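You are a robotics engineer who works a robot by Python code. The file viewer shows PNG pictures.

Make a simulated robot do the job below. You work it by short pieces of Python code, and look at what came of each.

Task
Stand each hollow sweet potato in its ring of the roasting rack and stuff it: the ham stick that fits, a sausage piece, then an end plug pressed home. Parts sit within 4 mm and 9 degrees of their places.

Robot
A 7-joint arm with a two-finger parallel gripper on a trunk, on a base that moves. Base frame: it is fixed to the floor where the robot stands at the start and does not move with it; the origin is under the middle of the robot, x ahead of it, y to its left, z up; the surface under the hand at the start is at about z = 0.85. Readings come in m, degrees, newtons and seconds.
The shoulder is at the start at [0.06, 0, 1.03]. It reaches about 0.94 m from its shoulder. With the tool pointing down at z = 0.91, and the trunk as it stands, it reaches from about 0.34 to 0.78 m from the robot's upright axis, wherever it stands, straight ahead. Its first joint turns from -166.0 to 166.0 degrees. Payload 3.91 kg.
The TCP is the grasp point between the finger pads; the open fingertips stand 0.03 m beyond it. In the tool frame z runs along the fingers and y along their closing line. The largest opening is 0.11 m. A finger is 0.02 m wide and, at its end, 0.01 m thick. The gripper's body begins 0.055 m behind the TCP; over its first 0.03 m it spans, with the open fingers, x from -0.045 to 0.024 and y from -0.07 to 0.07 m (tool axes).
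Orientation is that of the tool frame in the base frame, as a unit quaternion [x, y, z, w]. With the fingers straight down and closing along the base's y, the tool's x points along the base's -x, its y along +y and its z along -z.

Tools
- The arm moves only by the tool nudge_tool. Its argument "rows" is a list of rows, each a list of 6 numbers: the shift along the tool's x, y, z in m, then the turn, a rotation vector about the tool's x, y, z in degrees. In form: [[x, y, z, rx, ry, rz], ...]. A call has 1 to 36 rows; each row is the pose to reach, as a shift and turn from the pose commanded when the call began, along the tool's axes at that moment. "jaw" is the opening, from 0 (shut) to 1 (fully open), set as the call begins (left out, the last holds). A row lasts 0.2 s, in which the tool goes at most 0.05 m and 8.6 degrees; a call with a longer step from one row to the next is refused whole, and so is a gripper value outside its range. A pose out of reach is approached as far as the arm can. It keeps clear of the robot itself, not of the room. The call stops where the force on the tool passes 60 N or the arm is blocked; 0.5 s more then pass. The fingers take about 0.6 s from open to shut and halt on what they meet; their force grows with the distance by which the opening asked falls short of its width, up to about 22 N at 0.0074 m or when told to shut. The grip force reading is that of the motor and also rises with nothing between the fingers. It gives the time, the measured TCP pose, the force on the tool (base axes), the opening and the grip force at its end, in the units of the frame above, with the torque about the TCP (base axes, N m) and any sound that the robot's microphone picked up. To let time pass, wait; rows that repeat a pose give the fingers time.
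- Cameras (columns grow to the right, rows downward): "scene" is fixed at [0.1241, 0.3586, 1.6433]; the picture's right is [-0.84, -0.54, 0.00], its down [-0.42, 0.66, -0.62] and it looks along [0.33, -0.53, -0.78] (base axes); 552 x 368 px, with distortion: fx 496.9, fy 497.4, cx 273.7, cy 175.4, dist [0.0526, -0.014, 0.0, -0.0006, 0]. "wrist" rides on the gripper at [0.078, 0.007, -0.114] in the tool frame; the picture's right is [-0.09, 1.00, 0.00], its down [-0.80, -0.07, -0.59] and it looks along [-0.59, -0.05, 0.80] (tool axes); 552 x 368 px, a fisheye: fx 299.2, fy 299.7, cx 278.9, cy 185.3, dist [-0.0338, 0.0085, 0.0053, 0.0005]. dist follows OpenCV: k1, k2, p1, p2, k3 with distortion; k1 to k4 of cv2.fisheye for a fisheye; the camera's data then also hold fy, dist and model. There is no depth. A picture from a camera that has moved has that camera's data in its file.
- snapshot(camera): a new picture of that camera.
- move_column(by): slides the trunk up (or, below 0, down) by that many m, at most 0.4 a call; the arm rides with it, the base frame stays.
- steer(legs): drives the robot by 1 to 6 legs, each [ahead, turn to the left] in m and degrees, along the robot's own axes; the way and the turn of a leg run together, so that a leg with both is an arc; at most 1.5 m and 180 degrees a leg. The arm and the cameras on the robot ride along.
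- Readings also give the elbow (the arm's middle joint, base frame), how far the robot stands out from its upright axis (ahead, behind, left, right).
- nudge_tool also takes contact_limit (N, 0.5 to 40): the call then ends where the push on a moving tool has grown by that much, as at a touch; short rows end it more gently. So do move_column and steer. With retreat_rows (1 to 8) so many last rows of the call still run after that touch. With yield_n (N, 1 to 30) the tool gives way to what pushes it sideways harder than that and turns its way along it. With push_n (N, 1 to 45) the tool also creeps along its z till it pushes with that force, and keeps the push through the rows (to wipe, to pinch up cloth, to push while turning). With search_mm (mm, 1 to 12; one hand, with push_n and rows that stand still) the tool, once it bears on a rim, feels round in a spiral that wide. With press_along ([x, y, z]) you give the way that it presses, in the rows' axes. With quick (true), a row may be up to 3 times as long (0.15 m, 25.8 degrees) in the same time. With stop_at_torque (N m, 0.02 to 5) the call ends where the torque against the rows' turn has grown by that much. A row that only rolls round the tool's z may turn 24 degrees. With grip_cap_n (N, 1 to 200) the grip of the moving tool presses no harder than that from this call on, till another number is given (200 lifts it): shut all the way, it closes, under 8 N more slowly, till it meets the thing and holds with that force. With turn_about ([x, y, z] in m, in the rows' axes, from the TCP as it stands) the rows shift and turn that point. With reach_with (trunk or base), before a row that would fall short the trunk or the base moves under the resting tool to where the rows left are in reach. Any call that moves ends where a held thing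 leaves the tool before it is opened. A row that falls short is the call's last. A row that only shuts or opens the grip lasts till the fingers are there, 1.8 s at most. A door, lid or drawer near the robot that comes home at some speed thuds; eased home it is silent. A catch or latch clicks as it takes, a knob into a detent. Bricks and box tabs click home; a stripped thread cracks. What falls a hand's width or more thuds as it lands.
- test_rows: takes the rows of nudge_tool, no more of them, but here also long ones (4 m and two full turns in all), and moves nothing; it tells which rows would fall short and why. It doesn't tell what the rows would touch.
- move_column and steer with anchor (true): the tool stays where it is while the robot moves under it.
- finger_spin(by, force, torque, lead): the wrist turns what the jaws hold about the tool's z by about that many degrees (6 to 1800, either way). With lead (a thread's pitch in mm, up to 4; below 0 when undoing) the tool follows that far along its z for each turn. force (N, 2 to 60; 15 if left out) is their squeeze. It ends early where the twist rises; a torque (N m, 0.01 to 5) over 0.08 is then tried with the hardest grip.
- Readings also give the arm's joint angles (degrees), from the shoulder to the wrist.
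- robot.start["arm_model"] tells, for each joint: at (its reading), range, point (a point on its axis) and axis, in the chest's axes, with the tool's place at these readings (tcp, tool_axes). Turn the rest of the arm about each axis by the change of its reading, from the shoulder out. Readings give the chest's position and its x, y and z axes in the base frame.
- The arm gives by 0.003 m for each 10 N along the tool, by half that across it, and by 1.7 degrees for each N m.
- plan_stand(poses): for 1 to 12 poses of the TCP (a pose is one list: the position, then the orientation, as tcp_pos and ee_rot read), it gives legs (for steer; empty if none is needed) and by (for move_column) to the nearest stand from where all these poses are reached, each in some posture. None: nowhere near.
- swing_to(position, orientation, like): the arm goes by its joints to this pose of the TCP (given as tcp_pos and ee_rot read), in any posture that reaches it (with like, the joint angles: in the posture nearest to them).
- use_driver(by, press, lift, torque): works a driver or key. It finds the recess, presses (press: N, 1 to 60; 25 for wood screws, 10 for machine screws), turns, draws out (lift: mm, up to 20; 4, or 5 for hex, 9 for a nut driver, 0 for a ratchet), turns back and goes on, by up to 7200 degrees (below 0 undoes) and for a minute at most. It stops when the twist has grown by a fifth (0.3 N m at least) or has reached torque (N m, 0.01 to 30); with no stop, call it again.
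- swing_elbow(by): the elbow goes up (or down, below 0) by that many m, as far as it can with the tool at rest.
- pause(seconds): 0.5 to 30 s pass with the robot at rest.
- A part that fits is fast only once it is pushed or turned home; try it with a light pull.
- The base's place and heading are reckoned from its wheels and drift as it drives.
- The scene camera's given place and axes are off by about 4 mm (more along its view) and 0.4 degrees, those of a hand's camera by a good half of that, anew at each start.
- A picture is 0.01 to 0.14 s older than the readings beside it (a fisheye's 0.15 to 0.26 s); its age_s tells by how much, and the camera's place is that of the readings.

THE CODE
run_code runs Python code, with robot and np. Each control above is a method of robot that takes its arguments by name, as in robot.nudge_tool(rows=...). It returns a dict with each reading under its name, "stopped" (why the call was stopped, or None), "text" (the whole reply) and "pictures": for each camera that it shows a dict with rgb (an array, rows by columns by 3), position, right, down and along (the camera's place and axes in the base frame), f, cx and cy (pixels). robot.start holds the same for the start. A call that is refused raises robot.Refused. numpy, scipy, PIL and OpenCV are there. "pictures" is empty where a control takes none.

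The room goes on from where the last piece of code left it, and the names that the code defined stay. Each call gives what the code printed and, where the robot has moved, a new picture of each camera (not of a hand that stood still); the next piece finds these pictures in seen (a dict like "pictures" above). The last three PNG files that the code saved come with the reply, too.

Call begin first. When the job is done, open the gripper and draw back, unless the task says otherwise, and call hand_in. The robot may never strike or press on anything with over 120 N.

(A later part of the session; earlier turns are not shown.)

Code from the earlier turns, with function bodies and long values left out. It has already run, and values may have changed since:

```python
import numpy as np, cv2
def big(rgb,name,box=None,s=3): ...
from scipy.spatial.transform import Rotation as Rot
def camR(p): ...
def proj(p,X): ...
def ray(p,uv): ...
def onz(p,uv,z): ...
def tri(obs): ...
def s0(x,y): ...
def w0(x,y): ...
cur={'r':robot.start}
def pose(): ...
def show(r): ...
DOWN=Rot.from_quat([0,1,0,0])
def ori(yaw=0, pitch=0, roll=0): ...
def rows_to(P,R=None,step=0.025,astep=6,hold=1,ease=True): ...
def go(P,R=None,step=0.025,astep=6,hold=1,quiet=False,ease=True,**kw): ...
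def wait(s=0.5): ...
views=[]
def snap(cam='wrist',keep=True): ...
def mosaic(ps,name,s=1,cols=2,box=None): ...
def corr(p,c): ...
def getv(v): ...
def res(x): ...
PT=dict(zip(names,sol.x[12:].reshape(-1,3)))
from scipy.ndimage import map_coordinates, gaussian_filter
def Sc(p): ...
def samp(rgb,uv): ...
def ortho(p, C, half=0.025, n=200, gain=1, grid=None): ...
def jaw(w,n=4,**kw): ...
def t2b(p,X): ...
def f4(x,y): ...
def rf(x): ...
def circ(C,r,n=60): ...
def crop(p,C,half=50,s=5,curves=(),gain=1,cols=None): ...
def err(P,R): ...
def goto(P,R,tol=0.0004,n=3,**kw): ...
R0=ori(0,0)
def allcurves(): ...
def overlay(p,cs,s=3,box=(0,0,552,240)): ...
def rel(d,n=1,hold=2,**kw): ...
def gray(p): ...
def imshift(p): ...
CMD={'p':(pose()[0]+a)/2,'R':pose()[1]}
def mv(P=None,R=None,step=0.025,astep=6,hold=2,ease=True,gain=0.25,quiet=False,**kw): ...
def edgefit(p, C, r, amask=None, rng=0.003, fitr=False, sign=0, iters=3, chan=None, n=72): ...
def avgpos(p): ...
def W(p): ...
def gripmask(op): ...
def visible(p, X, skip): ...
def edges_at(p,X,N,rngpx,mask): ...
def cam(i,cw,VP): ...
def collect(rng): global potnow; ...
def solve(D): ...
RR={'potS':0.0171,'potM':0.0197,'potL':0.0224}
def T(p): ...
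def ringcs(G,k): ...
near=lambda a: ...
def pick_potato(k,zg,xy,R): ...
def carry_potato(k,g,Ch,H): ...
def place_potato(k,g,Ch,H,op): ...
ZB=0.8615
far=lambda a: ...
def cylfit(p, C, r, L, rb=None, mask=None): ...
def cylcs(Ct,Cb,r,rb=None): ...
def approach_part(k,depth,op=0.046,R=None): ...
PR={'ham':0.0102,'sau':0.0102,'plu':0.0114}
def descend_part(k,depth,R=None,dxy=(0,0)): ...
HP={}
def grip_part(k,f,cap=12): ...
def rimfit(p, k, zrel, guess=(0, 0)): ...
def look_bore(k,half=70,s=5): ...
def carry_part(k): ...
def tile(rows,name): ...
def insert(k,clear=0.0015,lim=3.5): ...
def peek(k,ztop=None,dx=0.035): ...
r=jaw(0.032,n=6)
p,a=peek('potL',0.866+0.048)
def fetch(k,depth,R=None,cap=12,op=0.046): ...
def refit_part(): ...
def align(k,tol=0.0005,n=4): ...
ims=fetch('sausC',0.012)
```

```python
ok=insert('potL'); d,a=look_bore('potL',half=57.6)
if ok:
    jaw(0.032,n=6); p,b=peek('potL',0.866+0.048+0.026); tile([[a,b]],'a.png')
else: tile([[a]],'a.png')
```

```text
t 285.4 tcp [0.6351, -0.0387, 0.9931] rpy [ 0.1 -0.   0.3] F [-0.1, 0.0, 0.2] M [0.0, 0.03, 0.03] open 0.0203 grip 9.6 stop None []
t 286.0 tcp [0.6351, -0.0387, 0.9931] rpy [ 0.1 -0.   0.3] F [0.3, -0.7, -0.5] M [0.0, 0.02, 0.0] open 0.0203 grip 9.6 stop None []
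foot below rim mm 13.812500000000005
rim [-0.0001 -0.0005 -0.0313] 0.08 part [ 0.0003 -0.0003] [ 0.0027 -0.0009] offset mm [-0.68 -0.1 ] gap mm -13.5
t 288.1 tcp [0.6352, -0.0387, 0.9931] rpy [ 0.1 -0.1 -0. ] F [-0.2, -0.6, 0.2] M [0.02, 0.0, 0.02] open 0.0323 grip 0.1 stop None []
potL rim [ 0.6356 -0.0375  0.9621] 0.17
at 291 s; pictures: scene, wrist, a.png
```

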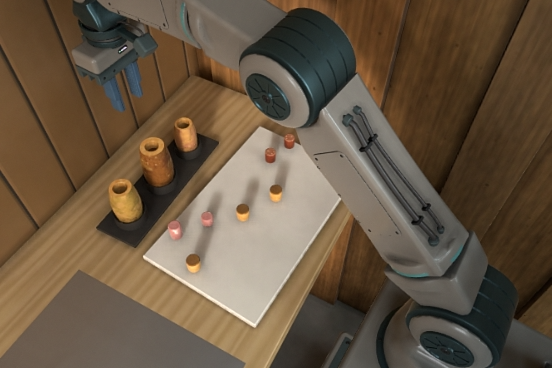

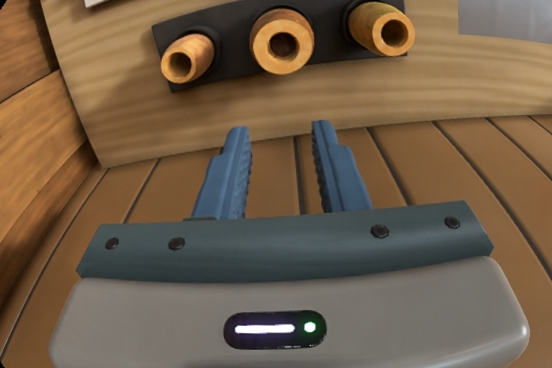

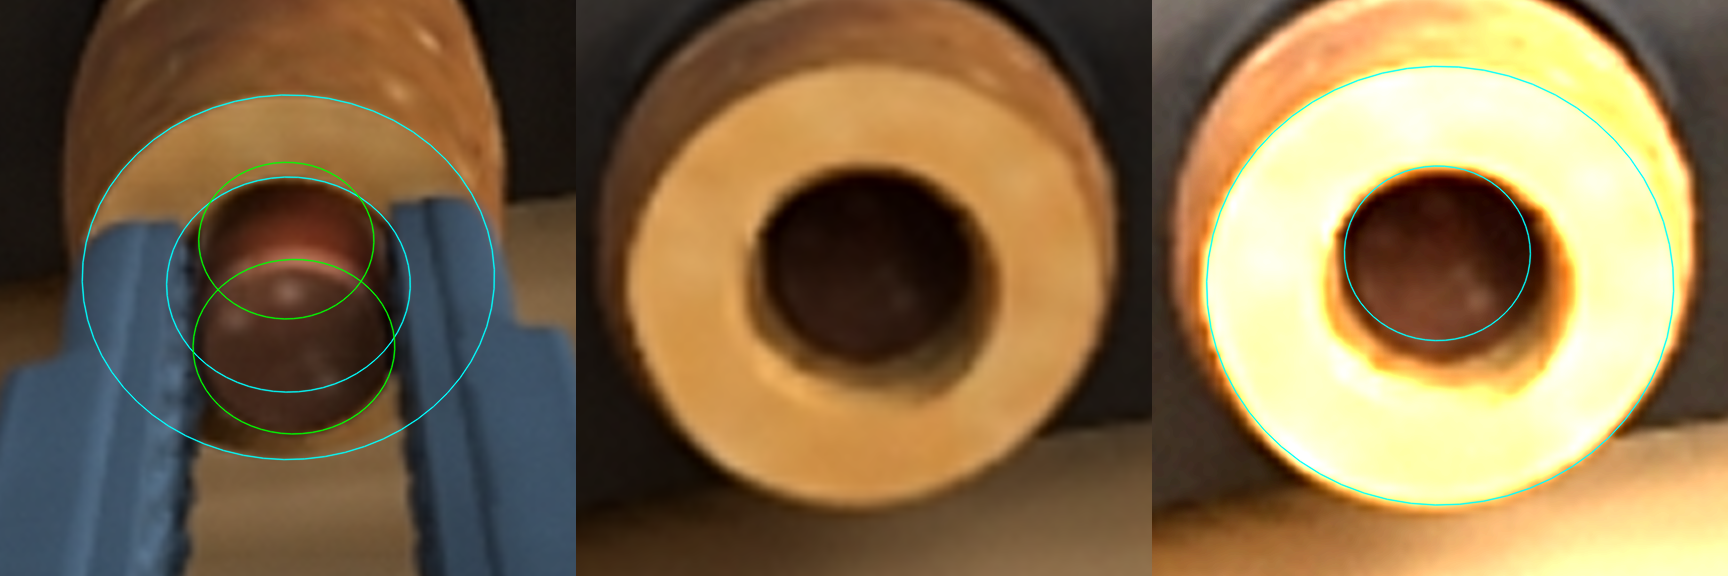

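```python
PT['potL'][:2]=[0.6352,-0.0378]
def update_hp():
    g=refit_part()
    if np.linalg.norm(g[0][:2]-HP['xy'])<0.0015 and np.linalg.norm(g[1][:2]-HP['xy'])<0.002:
        HP['top'],HP['bot']=g[0],g[1]; HP['xy']=0.5*(g[0][:2]+g[1][:2])
    print('in hand',HP['xy'],g)
ims=fetch('plugC',0.012,cap=16)
if ims:
    d1,d2,b,c=carry_part('potL'); tile([ims+[c]],'a.png')
```

```text
t 296.0 tcp [0.4615, 0.0792, 0.9348] rpy [ 0.1 -0.1 -0. ] F [0.5, 1.1, 0.8] M [0.03, -0.01, 0.0] open 0.0459 grip 0.1 stop None []
hover (array([0.4599, 0.0787, 0.8882]), array([0.4612, 0.079 , 0.8615]), 0.09, 0.1)
t 298.3 tcp [0.4585, 0.077, 0.907] rpy [ 0.1 -0.1 -0. ] F [0.3, -0.6, -1.1] M [-0.02, 0.0, 0.01] open 0.0459 grip 0.1 stop None []
down (array([ 0.0012,  0.0006, -0.0186]), array([ 0.0023,  0.0007, -0.0452]), 0.13, 0.08)
t 301.4 tcp [0.4587, 0.0774, 0.9068] rpy [ 0.1 -0.1 -0. ] F [0.4, -0.3, -0.1] M [-0.02, -0.03, -0.02] open 0.0226 grip 12.7 stop None []
lifted (array([ 0.0012, -0.0003, -0.0186]), array([ 0.0024,  0.    , -0.0452]), 0.09, 0.16)
t 309.6 tcp [0.6333, -0.0372, 1.0256] rpy [-0.3 -0.2  0. ] F [-0.1, -0.3, 0.4] M [0.0, 0.02, 0.0] open 0.0226 grip 12.6 stop None []
rim [ 0.002  -0.0007 -0.0635] 0.09 part [ 0.0013 -0.0003] [ 0.0021 -0.0003] offset mm [ 0.23 -0.56] gap mm 18.3
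t 311.3 tcp [0.6328, -0.0393, 1.0118] rpy [0. 0. 0.] F [0.0, -0.2, -0.7] M [0.01, -0.02, -0.01] open 0.0226 grip 12.8 stop None []
rim [ 0.0013 -0.0001 -0.0496] 0.09 part [ 0.0013 -0.0003] [ 0.0021 -0.0003] offset mm [-0.47  0.05] gap mm 4.3
at 312 s; pictures: scene, wrist, a.png
```

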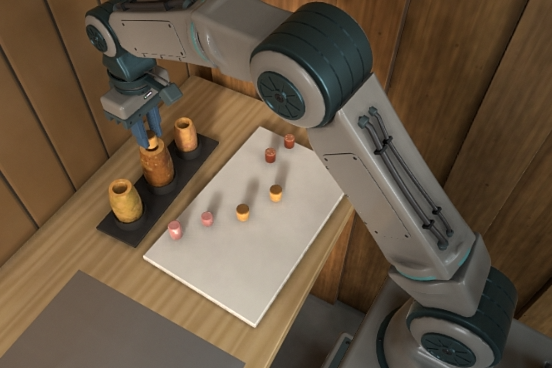

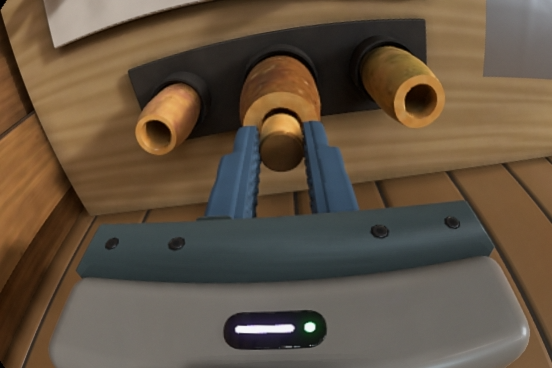

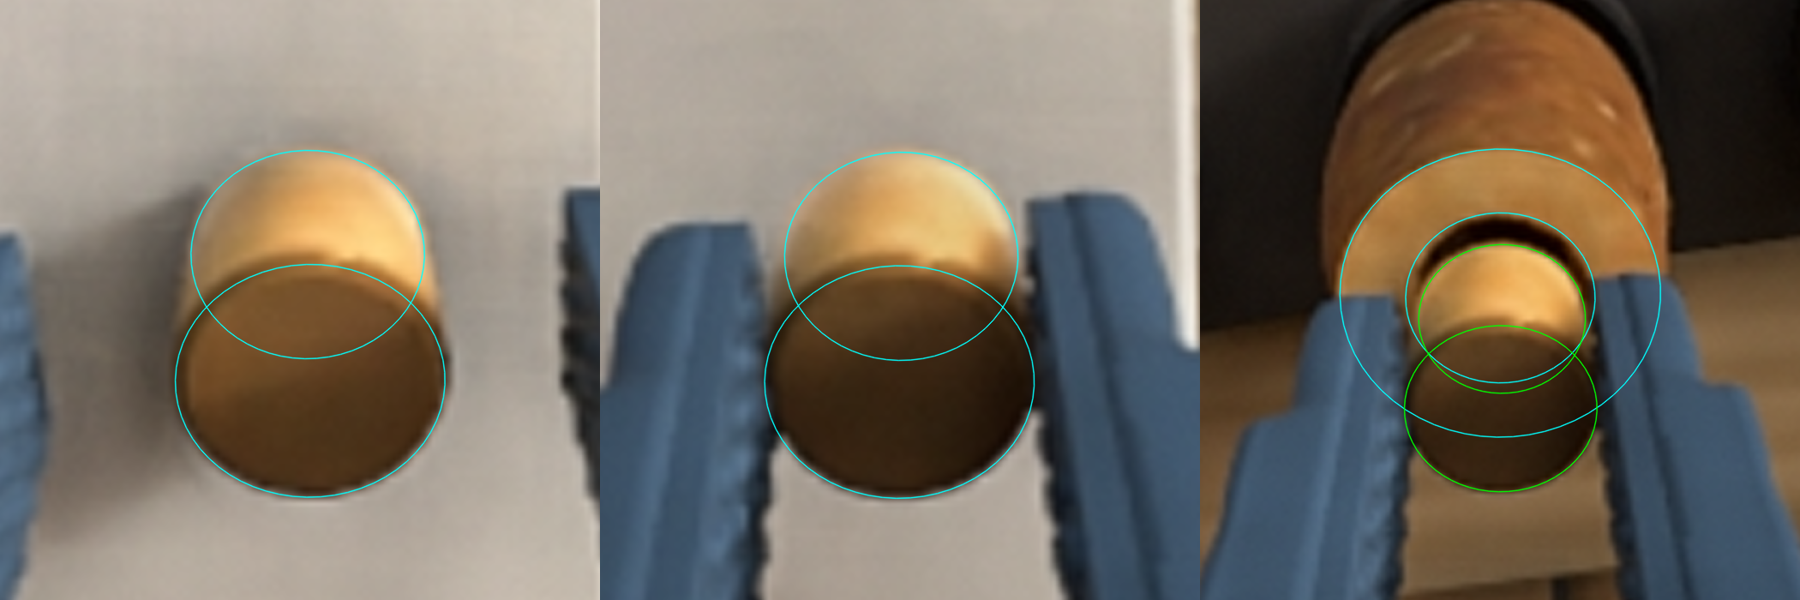

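```python
update_hp()
d,im=align('potL',tol=0.0004)
def creep(k,zend,step=0.002,fmax=8,lim=6):
    while CMD['p'][2]>zend+1e-4:
        z=max(zend,CMD['p'][2]-step)
        r=mv([CMD['p'][0],CMD['p'][1],z],step=0.002,ease=False,hold=4,quiet=True,gain=0,contact_limit=lim)
        print('cmd',round(CMD['p'][2],4),'z',r['tcp_pos'],'depth',round((PT[k][2]-r['tcp_pos'][2]-HP['zb'])*1e3,1),'F',r['ft_force'],'M',r['moment'],[l for l in r['text'].split('\n') if 'sound' in l.lower() or 'click' in l.lower()])
        if r['stopped'] or np.linalg.norm(r['ft_force'])>fmax: return False
    return True
ok=creep('potL',PT['potL'][2]+0.0315)
d,a=look_bore('potL'); tile([[im,a]],'a.png')
```

```text
in hand [ 0.0017 -0.0003] (array([ 0.0013, -0.0003, -0.0186]), array([ 0.0021, -0.0003, -0.0452]), 0.09, 0.08)
rim [ 0.0013 -0.0001 -0.0496] 0.08 part [ 0.0013 -0.0003] [ 0.0021 -0.0003] offset mm [-0.34  0.16] gap mm 4.3
cmd 1.0095 z [0.6331, -0.0376, 1.0096] depth -2.3 F [-0.2, -0.4, -0.9] M [-0.05, -0.04, -0.02] []
cmd 1.0075 z [0.6339, -0.038, 1.0071] depth 0.2 F [0.0, 0.3, 0.1] M [0.0, -0.01, 0.0] []
cmd 1.0055 z [0.6333, -0.0374, 1.0047] depth 2.6 F [-1.4, 1.3, -1.0] M [0.02, 0.01, -0.02] []
cmd 1.0035 z [0.633, -0.038, 1.0026] depth 4.7 F [-0.1, 0.2, 0.8] M [-0.03, -0.03, -0.03] []
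cmd 1.0015 z [0.6318, -0.0388, 1.0006] depth 6.7 F [0.1, 1.3, 0.1] M [0.02, 0.02, 0.05] []
cmd 0.9995 z [0.6326, -0.0382, 0.9996] depth 7.7 F [0.6, -0.8, 0.1] M [0.06, -0.01, -0.04] []
cmd 0.9975 z [0.6329, -0.0379, 0.9976] depth 9.7 F [1.3, -0.4, 0.4] M [-0.02, -0.02, -0.02] []
cmd 0.9955 z [0.632, -0.0379, 0.9949] depth 12.4 F [0.0, -0.6, 0.7] M [0.0, -0.02, -0.02] []
cmd 0.9936 z [0.6327, -0.0385, 0.9935] depth 13.8 F [1.3, -0.2, 0.5] M [-0.03, -0.02, 0.01] []
rim [ 0.0012  0.     -0.0314] 0.07 part [ 0.0013 -0.0004] [0.0021 0.0024] offset mm [-0.46  0.33] gap mm -13.8
at 324 s; pictures: scene, wrist, a.png
```

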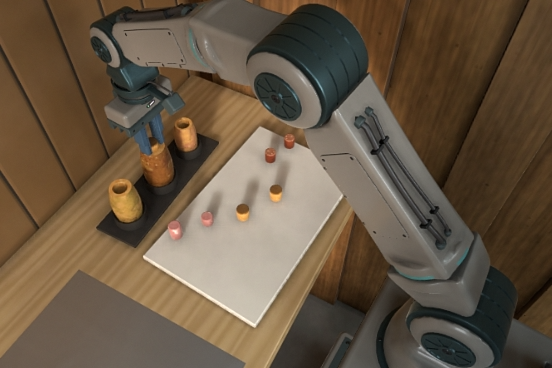

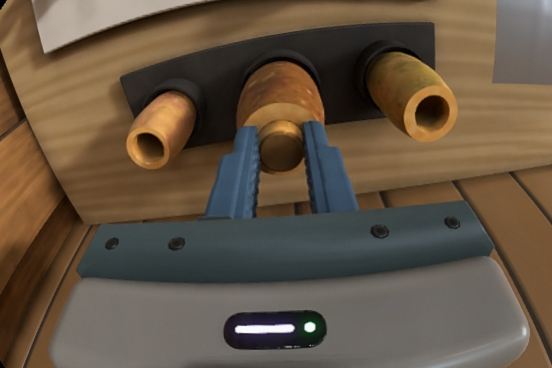

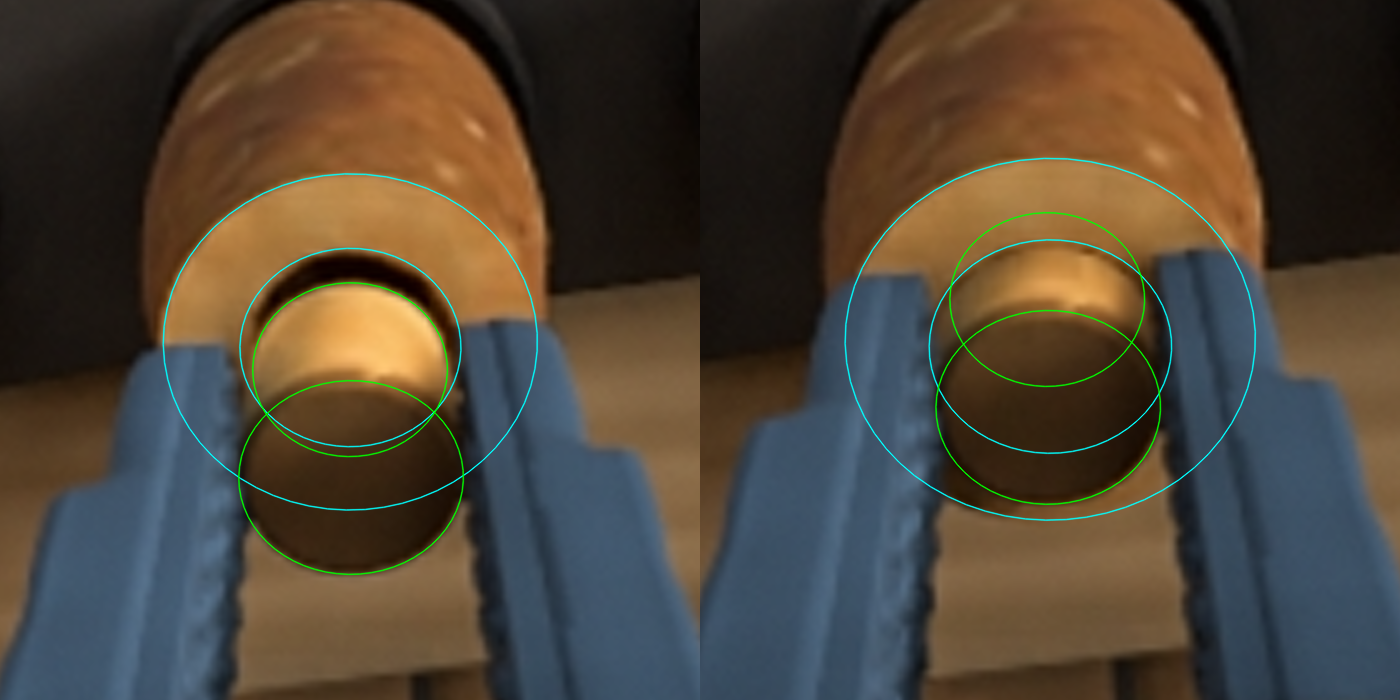

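```python
def plug_height(p,k,guess=0.006):
    # rim first, then the plug's top on the bore's axis
    P=W(p); Cf,_,e=edgefit(P,PT[k],RR[k],amask=lambda a:abs(a)<80)
    best=[]
    img=np.asarray(p['rgb'],float)
    v=P['position']-Cf; a0=np.arctan2(v[1],v[0]); ang=a0+np.radians(np.arange(125,236,5))
    hs=np.arange(-0.008,0.016,0.0002)
    for h in hs:
        sc_=[]
        for r in(0.0114-0.0005,0.0114+0.0005):
            uv=proj(P,np.c_[Cf[0]+r*np.cos(ang),Cf[1]+r*np.sin(ang),np.full(len(ang),Cf[2]+h)])
            sc_.append(map_coordinates(img[...,0],[uv[:,1],uv[:,0]],order=1))
        best.append(np.mean(sc_[1]-sc_[0]))
    h=hs[np.argmax(best)]
    print(k,'rim',Cf,round(e,2),'plug top over rim mm',round(h*1e3,1),'contrast',round(max(best),1))
    return h,Cf,crop(P,Cf,48,6,[circ(Cf,RR[k]),circ(Cf+[0,0,h],0.0114)],gain=1.3)
jaw(0.042,n=6); wait(); p=snap(); h,Cf,a=plug_height(p,'potL')
mv(CMD['p']+[0,0,0.022],step=0.008); wait(); p=snap(); h,Cf,b=plug_height(p,'potL')
tile([[a,b]],'a.png')
```

```text
t 325.2 tcp [0.6327, -0.0384, 0.9934] rpy [-0.   0.2 -0.2] F [0.4, -0.3, 0.2] M [0.0, 0.01, 0.04] open 0.0415 grip 0.0 stop None []
potL rim [ 0.6349 -0.0377  0.9621] 0.11 plug top over rim mm 11.6 contrast 26.4
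t 327.0 tcp [0.6336, -0.0364, 1.0152] rpy [-0.   0.2 -0.1] F [-0.2, 0.3, -0.1] M [0.01, 0.02, -0.01] open 0.0415 grip 0.0 stop None []
potL rim [ 0.6349 -0.0378  0.9621] 0.08 plug top over rim mm 12.0 contrast 31.1
at 328 s; pictures: scene, wrist, a.png
```

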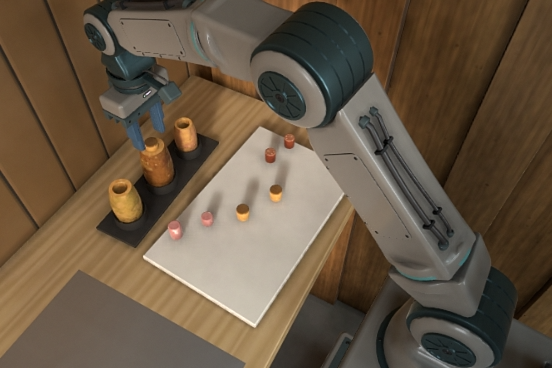

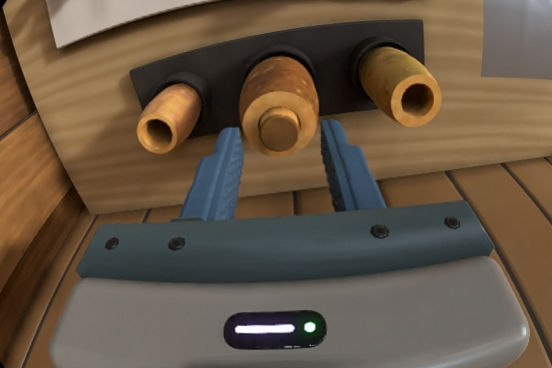

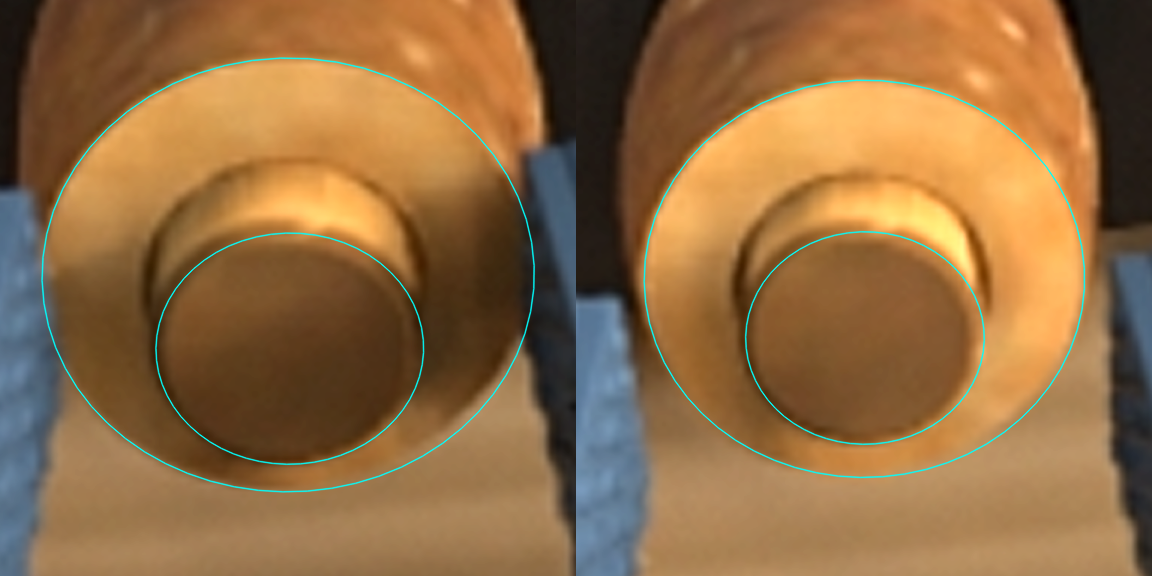

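```python
def extra(r):
    known=('clock','tcp_pos','ee_rot','ft_force','moment','opening','grip_force','joint','elbow','trunk','robot x','stands','chest','stops so')
    return [l for l in r['text'].split('\n') if not l.startswith(known)]
def press(k,fmax,hmin=-0.001,step=0.001,n=30):
    for i in range(n):
        r=mv(CMD['p']-[0,0,step],step=step,ease=False,hold=4,quiet=True,gain=0)
        h=r['tcp_pos'][2]-0.030-PT[k][2]
        print('cmd h',round((CMD['p'][2]-0.030-PT[k][2])*1e3,1),'tip h',round(h*1e3,1),'F',r['ft_force'],'M',r['moment'],extra(r))
        if r['stopped'] or r['ft_force'][2]>fmax or h<hmin or np.hypot(*r['ft_force'][:2])>8: break
jaw(0.0,n=8,grip_cap_n=12)
mv([0.6355,-0.0375,PT['potL'][2]+0.030+0.014],R0,step=0.004,ease=False,contact_limit=3)
press('potL',18)
p=snap(); tile([[crop(W(p),PT['potL'],70,5,[circ(PT['potL'],RR['potL'])],gain=1.3)]],'a.png')
```

```text
t 330.9 tcp [0.6323, -0.0372, 1.0153] rpy [-0.   0.2 -0.2] F [0.6, 0.0, -0.4] M [0.01, 0.0, -0.02] open 0.0003 grip 16.9 stop None []
t 332.1 tcp [0.6359, -0.0372, 1.0054] rpy [ 0.1  0.5 -0.1] F [-0.7, -0.5, 0.2] M [0.0, -0.02, 0.01] open 0.0003 grip 17.4 stop None []
cmd h 12.8 tip h 11.9 F [0.5, -0.1, 0.0] M [-0.04, -0.03, 0.01] ['mean force: [0.11, 0.15, -0.37]']
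cmd h 11.8 tip h 11.9 F [0.3, 0.2, 0.0] M [0.0, -0.01, -0.01] ['mean force: [-0.01, -0.13, -0.01]']
cmd h 10.8 tip h 12.4 F [-0.4, 0.0, 2.9] M [-0.04, -0.01, -0.01] ['mean force: [0.23, -0.1, 3.45]', 'heard: snap']
cmd h 9.8 tip h 12.4 F [-0.1, 0.2, 5.0] M [-0.01, -0.05, -0.01] ['mean force: [-0.29, 0.25, 4.12]']
cmd h 8.8 tip h 12.4 F [0.1, 0.5, 5.6] M [-0.02, -0.04, -0.03] ['mean force: [-0.36, -0.03, 6.47]']
cmd h 7.8 tip h 12.4 F [0.5, 0.1, 7.9] M [0.02, -0.03, 0.01] ['mean force: [1.45, 0.44, 7.84]']
cmd h 6.8 tip h 12.4 F [1.4, 1.7, 9.1] M [0.07, -0.06, 0.03] ['mean force: [1.72, 0.75, 10.24]']
cmd h 5.8 tip h 12.4 F [1.5, 1.2, 11.2] M [0.0, -0.06, 0.01] ['mean force: [1.53, 1.22, 11.67]']
cmd h 4.8 tip h 12.4 F [0.6, 1.5, 13.6] M [0.05, 0.02, -0.02] ['mean force: [0.48, 2.24, 13.83]']
cmd h 3.8 tip h 12.3 F [1.2, 1.4, 14.6] M [0.04, -0.02, 0.02] ['mean force: [1.43, 1.23, 15.26]']
cmd h 2.8 tip h 12.3 F [0.2, 1.0, 18.4] M [0.06, -0.01, -0.02] ['mean force: [0.1, 1.72, 17.47]']
at 344 s; pictures: scene, wrist, a.png
```

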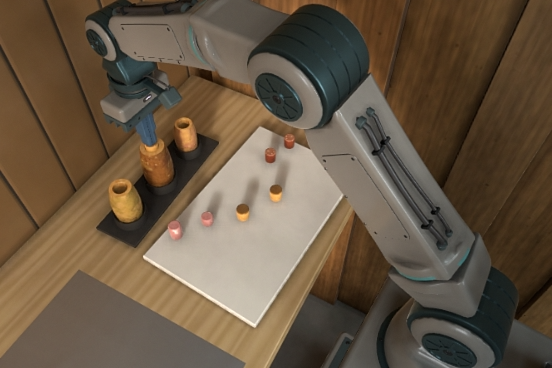

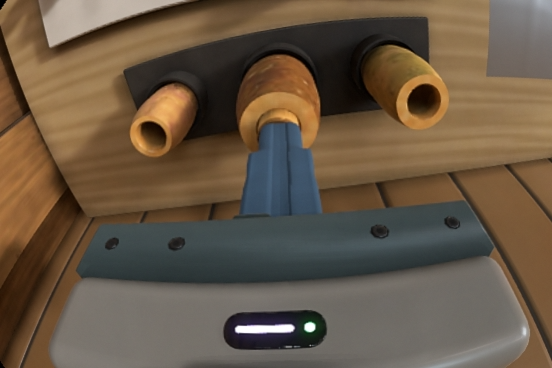

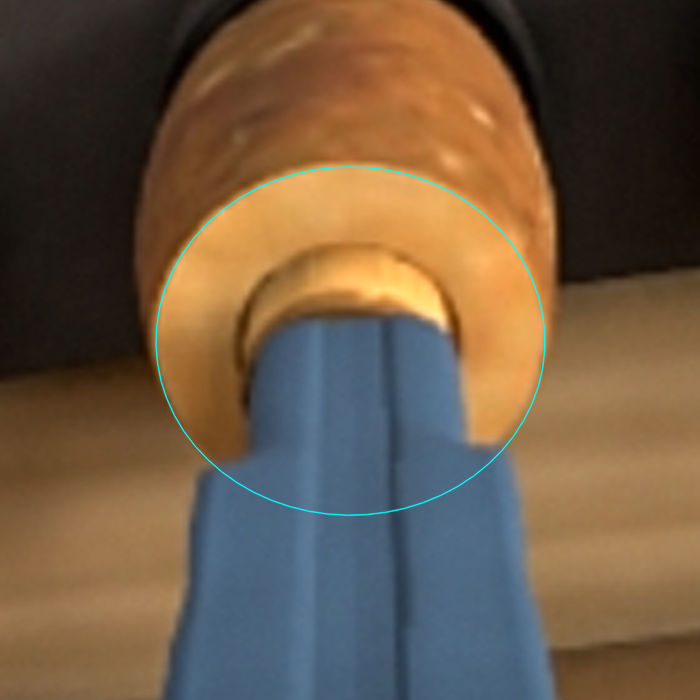

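```python
mv([CMD['p'][0],CMD['p'][1],PT['potL'][2]+0.055],R0,step=0.005,gain=0); jaw(0.046,n=5,grip_cap_n=12); wait(); p=snap()
h,Cf,a=plug_height(p,'potL'); tile([[a]],'b.png')
def carry_part(k):
    C=PT[k]; xy=C[:2]-HP['xy']; zs=0.975+0.03-HP['zb']
    mv([CMD['p'][0],CMD['p'][1],zs],quiet=True)
    mv([xy[0],xy[1],zs],R0,quiet=True)
    mv([xy[0],xy[1],C[2]+0.018-HP['zb']],R0,step=0.012)
    d1,a=look_bore(k)
    if np.linalg.norm(d1)>0.004: print('bore moved?'); return d1,d1,a,a
    mv([xy[0],xy[1],C[2]+0.004-HP['zb']],R0,step=0.005,ease=False,contact_limit=3)
    d2,b=look_bore(k); update_hp()
    return d1,d2,a,b
mv([CMD['p'][0],CMD['p'][1],1.04],quiet=True)
ims=fetch('hamM',0.013)
if ims:
    d1,d2,b,c=carry_part('potM'); d,e_=align('potM'); tile([ims+[e_]],'a.png')
```

```text
t 346.1 tcp [0.6363, -0.0363, 1.0182] rpy [-0.   0.1 -0.1] F [0.8, 0.5, 0.0] M [-0.01, 0.0, 0.02] open 0.0003 grip 16.9 stop None []
t 347.7 tcp [0.6363, -0.0362, 1.0182] rpy [0.  0.1 0. ] F [0.5, 0.8, -0.4] M [0.02, 0.02, 0.01] open 0.0464 grip 0.0 stop None []
potL rim [ 0.635  -0.0384  0.9621] 0.09 plug top over rim mm 13.0 contrast 30.5
t 352.9 tcp [0.5268, 0.044, 0.9414] rpy [0.  0.1 0. ] F [-0.1, -1.1, 0.0] M [0.0, -0.01, 0.01] open 0.0464 grip 0.1 stop None []
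hover (array([0.527 , 0.0439, 0.895 ]), array([0.5268, 0.0429, 0.8615]), 0.14, 0.15)
t 355.2 tcp [0.5271, 0.0438, 0.9122] rpy [0.  0.1 0. ] F [0.5, -0.8, -0.7] M [0.04, -0.04, 0.01] open 0.0464 grip 0.1 stop None []
down (array([ 0.001 ,  0.0006, -0.0173]), array([ 0.0007,  0.0001, -0.0508]), 0.24, 0.2)
t 358.5 tcp [0.5274, 0.0443, 0.9122] rpy [0.  0.1 0. ] F [-0.1, 0.1, 0.0] M [-0.01, 0.03, -0.05] open 0.0202 grip 10.2 stop None []
lifted (array([ 0.0007, -0.0002, -0.0173]), array([ 0.0008,  0.    , -0.0508]), 0.13, 0.17)
t 366.1 tcp [0.6269, 0.0579, 1.016] rpy [0.  0.1 0. ] F [-0.7, -0.2, 0.7] M [0.0, 0.02, 0.02] open 0.0202 grip 10.5 stop None []
rim [ 0.0015 -0.0001 -0.0686] 0.16 part [ 0.0008 -0.0002] [ 0.0005 -0.0001] offset mm [ 0.7  -0.03] gap mm 17.8
t 367.8 tcp [0.627, 0.0557, 1.002] rpy [0.  0.1 0. ] F [0.5, -0.5, -0.1] M [0.0, 0.02, -0.02] open 0.0202 grip 9.9 stop None []
rim [ 0.0006  0.0005 -0.0545] 0.17 part [ 0.0007 -0.0002] [ 0.0005 -0.0002] offset mm [-0.16  0.59] gap mm 3.7
in hand [ 0.0006 -0.0002] (array([ 0.0007, -0.0002, -0.0173]), array([ 0.0005, -0.0002, -0.0508]), 0.07, 0.09)
rim [ 0.0006  0.0005 -0.0545] 0.15 part [ 0.0007 -0.0002] [ 0.0005 -0.0002] offset mm [-0.05  0.67] gap mm 3.7
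rim [ 0.0006  0.0005 -0.0545] 0.17 part [ 0.0007 -0.0002] [ 0.0005 -0.0002] offset mm [-0.05  0.64] gap mm 3.7
rim [ 0.0012 -0.0005 -0.0548] 0.19 part [ 0.0007 -0.0001] [ 0.0005 -0.0002] offset mm [ 0.55 -0.34] gap mm 4.0
rim [ 0.0005  0.0003 -0.0545] 0.17 part [ 0.0007 -0.0002] [ 0.0005 -0.0001] offset mm [-0.16  0.42] gap mm 3.7
at 373 s; pictures: scene, wrist, b.png, a.png
```

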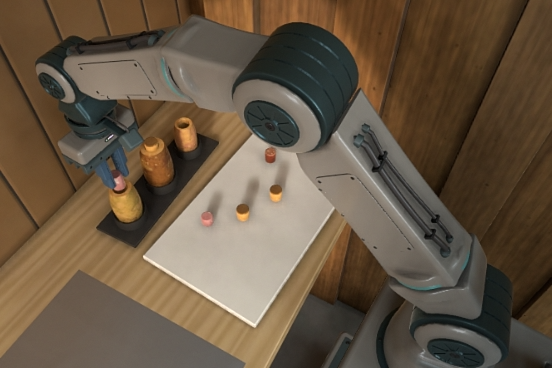

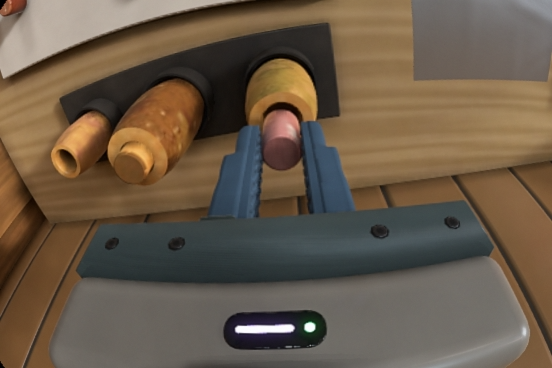

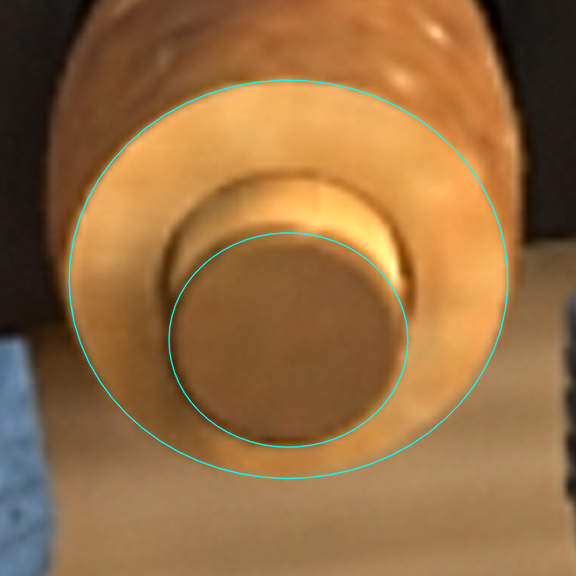

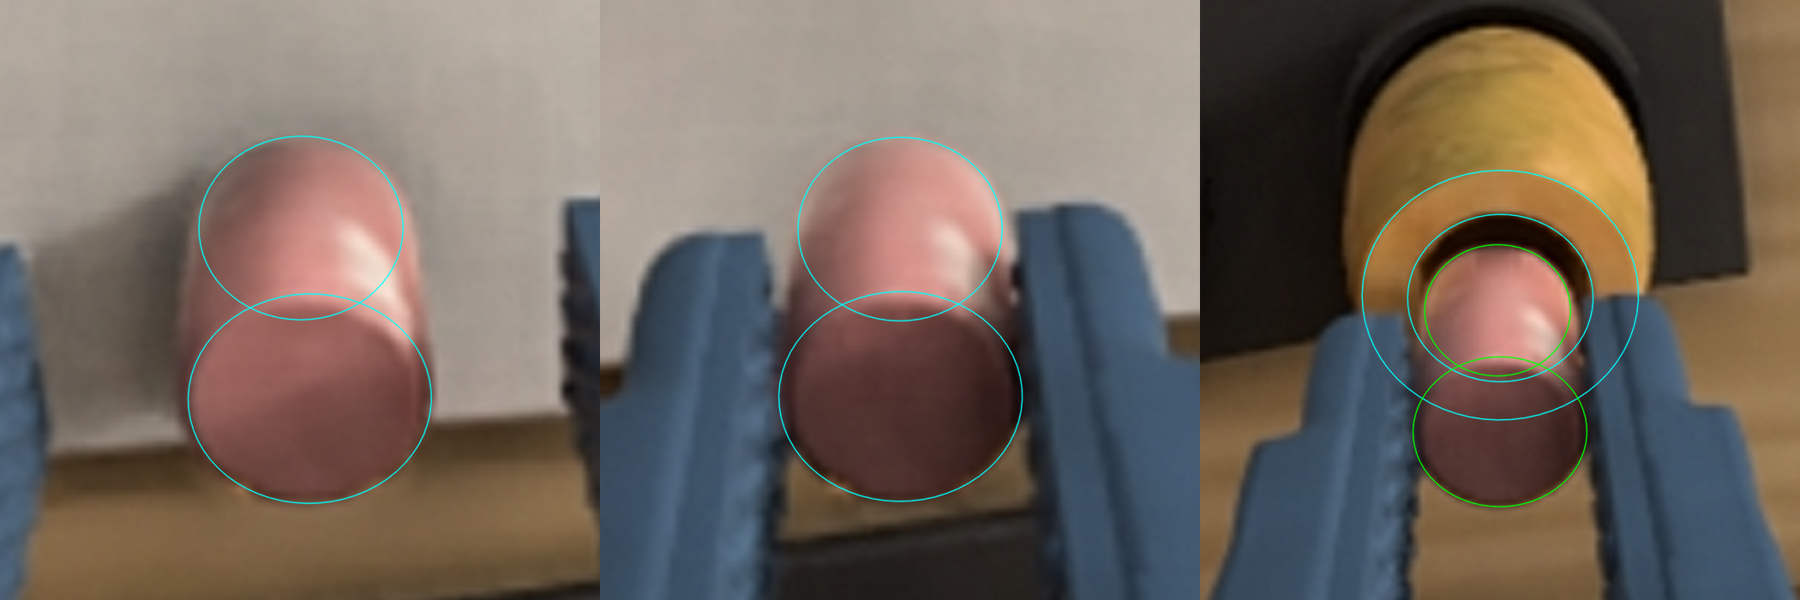

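```python
def show(r):
    print('t',r['clock'],'tcp',r['tcp_pos'],'rpy',np.round((Rot.from_quat(r['ee_rot'])*DOWN.inv()).as_euler('xyz',degrees=True),1),'F',r['ft_force'],'open',r['opening'],'grip',r['grip_force'],'stop',r['stopped'],[l for l in extra(r) if not l.startswith(('mean','stopped'))])
def drop_in(k,ztop):
    ok=insert(k); d,a=look_bore(k,half=57.6)
    if ok:
        jaw(0.032,n=6); p,b=peek(k,ztop); tile([[a,b]],'a.png')
    else: tile([[a]],'a.png')
    return ok
drop_in('potM',PT['potM'][2]-0.0145-0.026)
```

```text
t 375.2 tcp [0.6283, 0.0565, 0.979] rpy [0.  0.1 0. ] F [0.5, 0.5, 0.5] open 0.0202 grip 10.6 stop None []
t 375.8 tcp [0.6283, 0.0565, 0.979] rpy [0.  0.1 0. ] F [-0.1, -0.9, -0.6] open 0.0202 grip 10.8 stop None []
foot below rim mm 19.574999999999896
rim [ 0.0003 -0.0003 -0.0314] 0.1 part [ 0.0008 -0.0003] [-0.0011 -0.0046] offset mm [-0.37 -0.18] gap mm -19.4
t 377.9 tcp [0.6284, 0.0566, 0.9789] rpy [0.  0.1 0. ] F [-0.8, -0.7, -0.1] open 0.0319 grip 0.1 stop None []
potM rim [0.6288 0.0556 0.9478] 0.26
at 381 s; pictures: scene, wrist, a.png
```

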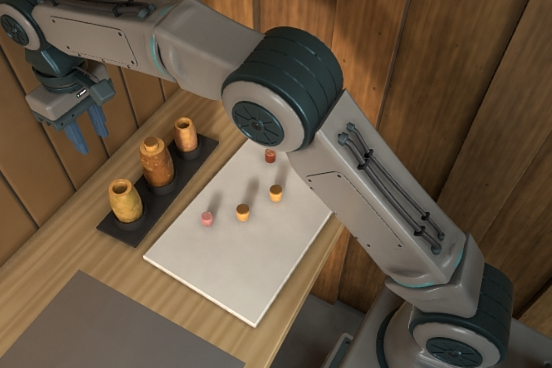

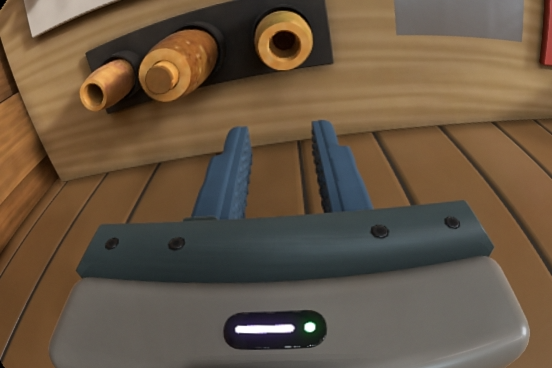

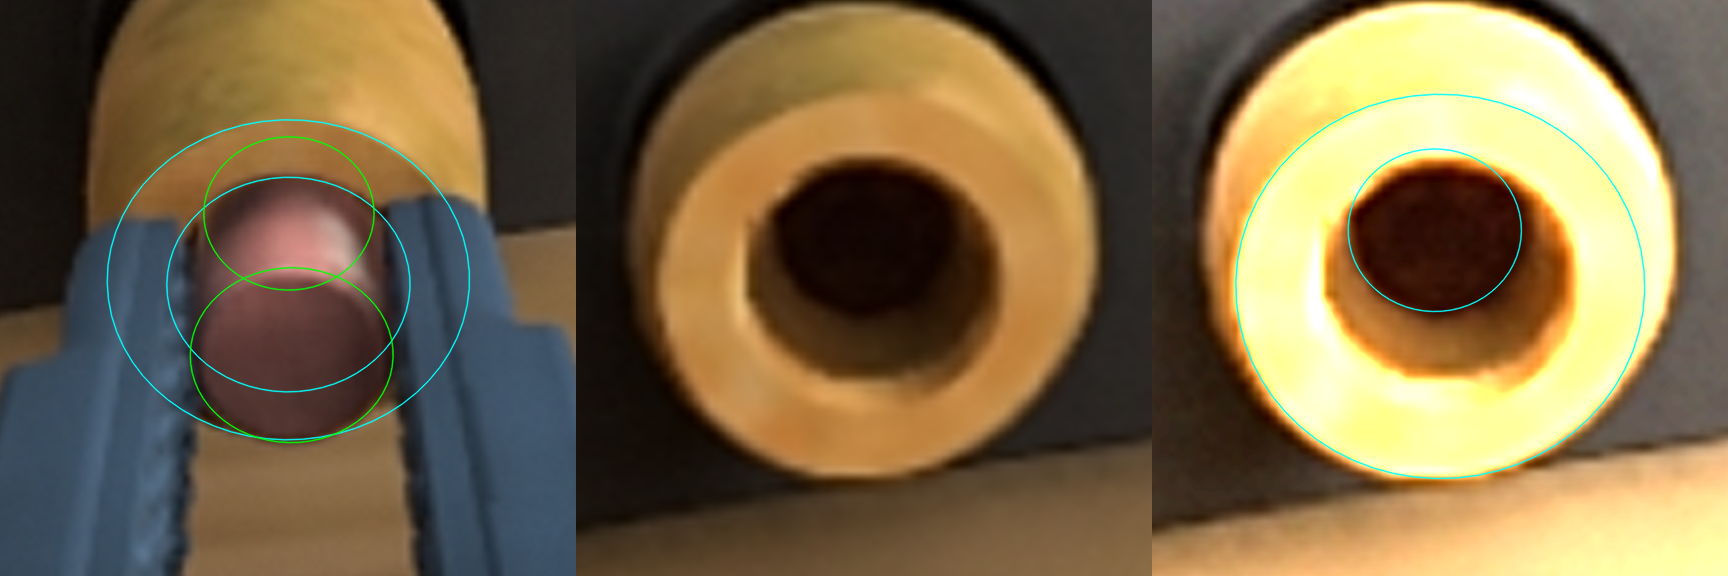

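```python
ims=fetch('sausB',0.012,op=0.042)
if ims:
    d1,d2,b,c=carry_part('potM'); d,e_=align('potM'); tile([ims+[e_]],'a.png')
```

```text
t 386.7 tcp [0.4816, -0.2005, 0.9348] rpy [-0.2 -0.3 -0.1] F [0.6, -0.3, -0.2] open 0.0422 grip 0.0 stop None []
hover (array([ 0.4807, -0.2001,  0.8877]), array([ 0.4807, -0.2004,  0.8615]), 0.09, 0.22)
t 389.0 tcp [0.4814, -0.1989, 0.9055] rpy [-0.2 -0.3 -0.1] F [0.0, 0.7, -1.0] open 0.0422 grip 0.1 stop None []
down (array([-0.0012, -0.0005, -0.0179]), array([-0.0009, -0.0009, -0.0441]), 0.12, 0.17)
t 392.3 tcp [0.4812, -0.1992, 0.9054] rpy [-0.2 -0.3 -0.1] F [0.3, -0.4, 0.7] open 0.0203 grip 11.2 stop None []
lifted (array([-0.0009, -0.0002, -0.0179]), array([-0.0001, -0.0006, -0.0441]), 0.11, 0.09)
t 401.8 tcp [0.6271, 0.0575, 1.0091] rpy [-0.1 -0.1  0. ] F [-0.2, 0.1, 0.1] open 0.0203 grip 10.7 stop None []
rim [ 0.0005 -0.0007 -0.0617] 0.19 part [-0.0008 -0.0002] [-0.0008 -0.0001] offset mm [ 1.07 -0.3 ] gap mm 17.5
t 403.5 tcp [0.6277, 0.0576, 0.995] rpy [-0.1 -0.1  0. ] F [0.6, -0.3, 0.2] open 0.0203 grip 11.5 stop None []
rim [ 0.0001  0.0002 -0.0476] 0.16 part [-0.0008 -0.0002] [-0.0008 -0.0001] offset mm [0.61 0.55] gap mm 3.5
in hand [-0.0008 -0.0001] (array([-0.0008, -0.0002, -0.0179]), array([-0.0008, -0.0001, -0.0441]), 0.12, 0.08)
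rim [ 0.0001  0.0001 -0.0476] 0.12 part [-0.0008 -0.0002] [-0.0008 -0.0001] offset mm [0.88 0.24] gap mm 3.5
rim [ 0.0001  0.0001 -0.0476] 0.14 part [-0.0008 -0.0002] [-0.0008 -0.0001] offset mm [0.91 0.23] gap mm 3.5
rim [-0.0009 -0.0005 -0.0474] 0.15 part [-0.0008 -0.0002] [-0.0008 -0.0001] offset mm [-0.06 -0.35] gap mm 3.3
at 407 s; pictures: scene, wrist, a.png
```

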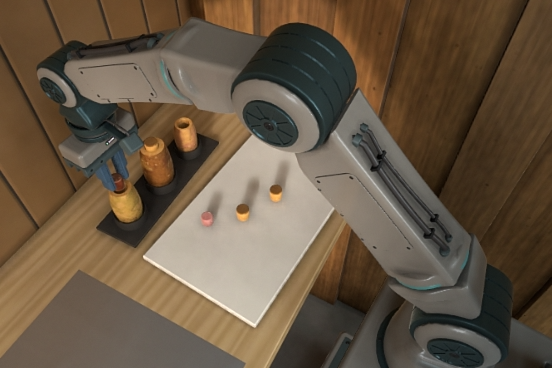

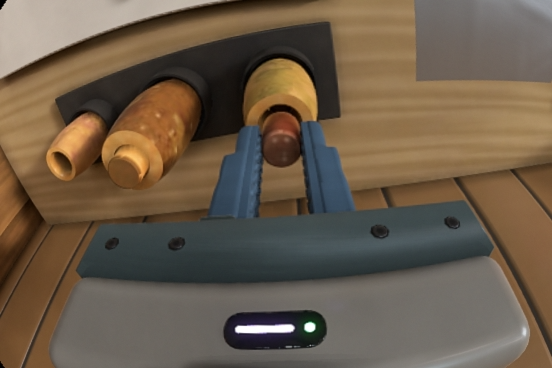

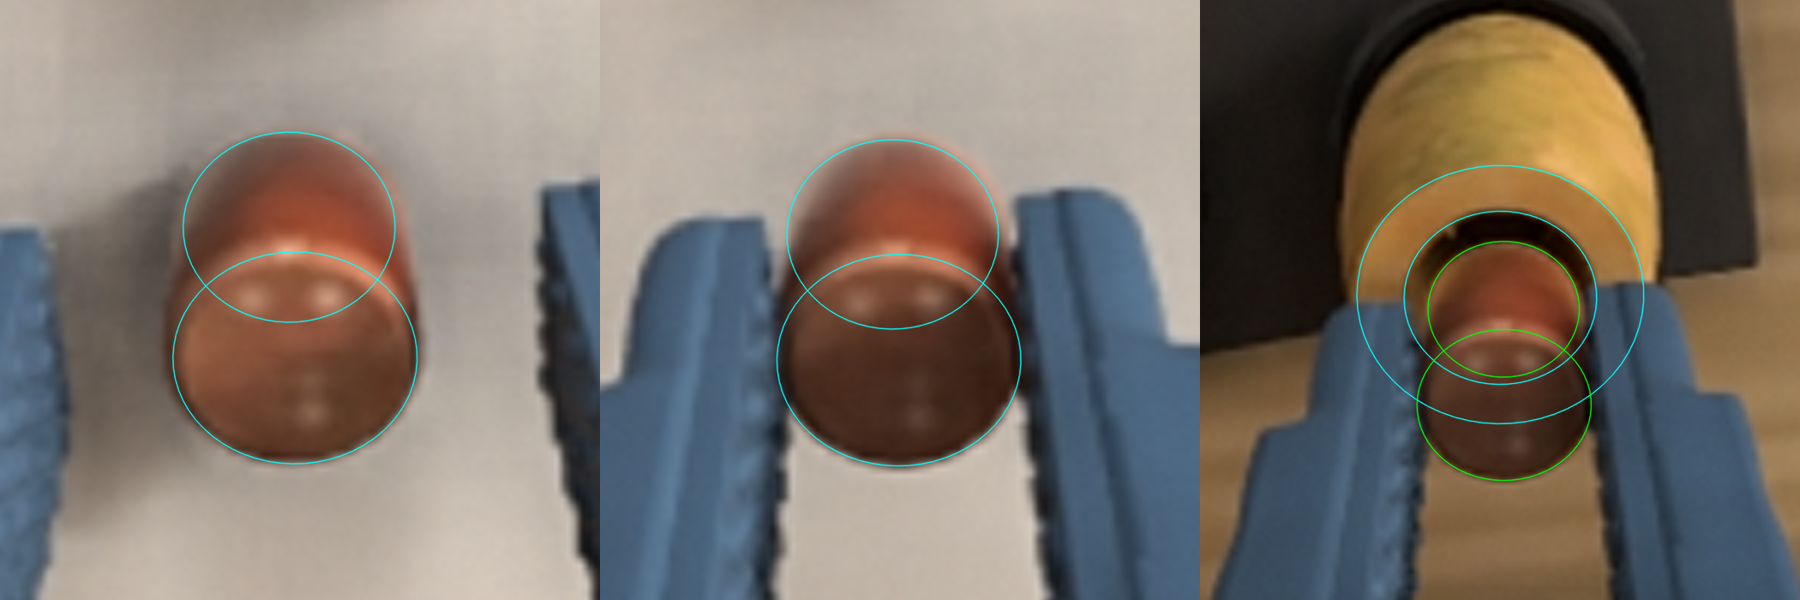

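```python
k='potM'
ok=insert(k)
if ok:
    jaw(0.046,n=6); mv(CMD['p']+[0,0,0.015],step=0.008); wait(); p1=snap()
    Cf,_,e=edgefit(W(p1),PT[k],RR[k]); print(Cf,e)
    cs=[circ(Cf,RR[k])]+[circ(Cf-[0,0,h],0.0102) for h in(0.0145,0.021)]
    a=crop(W(p1),Cf,48,6,cs,gain=2.2,cols=[(0,255,255),(0,255,0),(255,255,0)])
    p,b=peek(k,PT[k][2]-0.0145); tile([[a,b]],'a.png')
```

```text
t 409.1 tcp [0.6286, 0.0569, 0.9782] rpy [-0.1 -0.1  0. ] F [-0.2, 0.9, 0.5] open 0.0203 grip 10.8 stop None []
t 409.7 tcp [0.6285, 0.0568, 0.9782] rpy [-0.1 -0.1 -0.1] F [-0.7, 0.1, -0.5] open 0.0203 grip 11.0 stop None []
foot below rim mm 13.724999999999987
t 411.3 tcp [0.6285, 0.057, 0.9782] rpy [0.1 0.2 0. ] F [0.2, -0.5, -0.3] open 0.0461 grip 0.0 stop None []
t 412.2 tcp [0.6288, 0.0576, 0.9942] rpy [0.1 0.2 0. ] F [0.1, 0.0, -0.5] open 0.0461 grip 0.0 stop None []
[0.6273 0.0568 0.9478] 0.23171707036866923
potM rim [0.628  0.0561 0.9478] 0.26
at 416 s; pictures: scene, wrist, a.png
```

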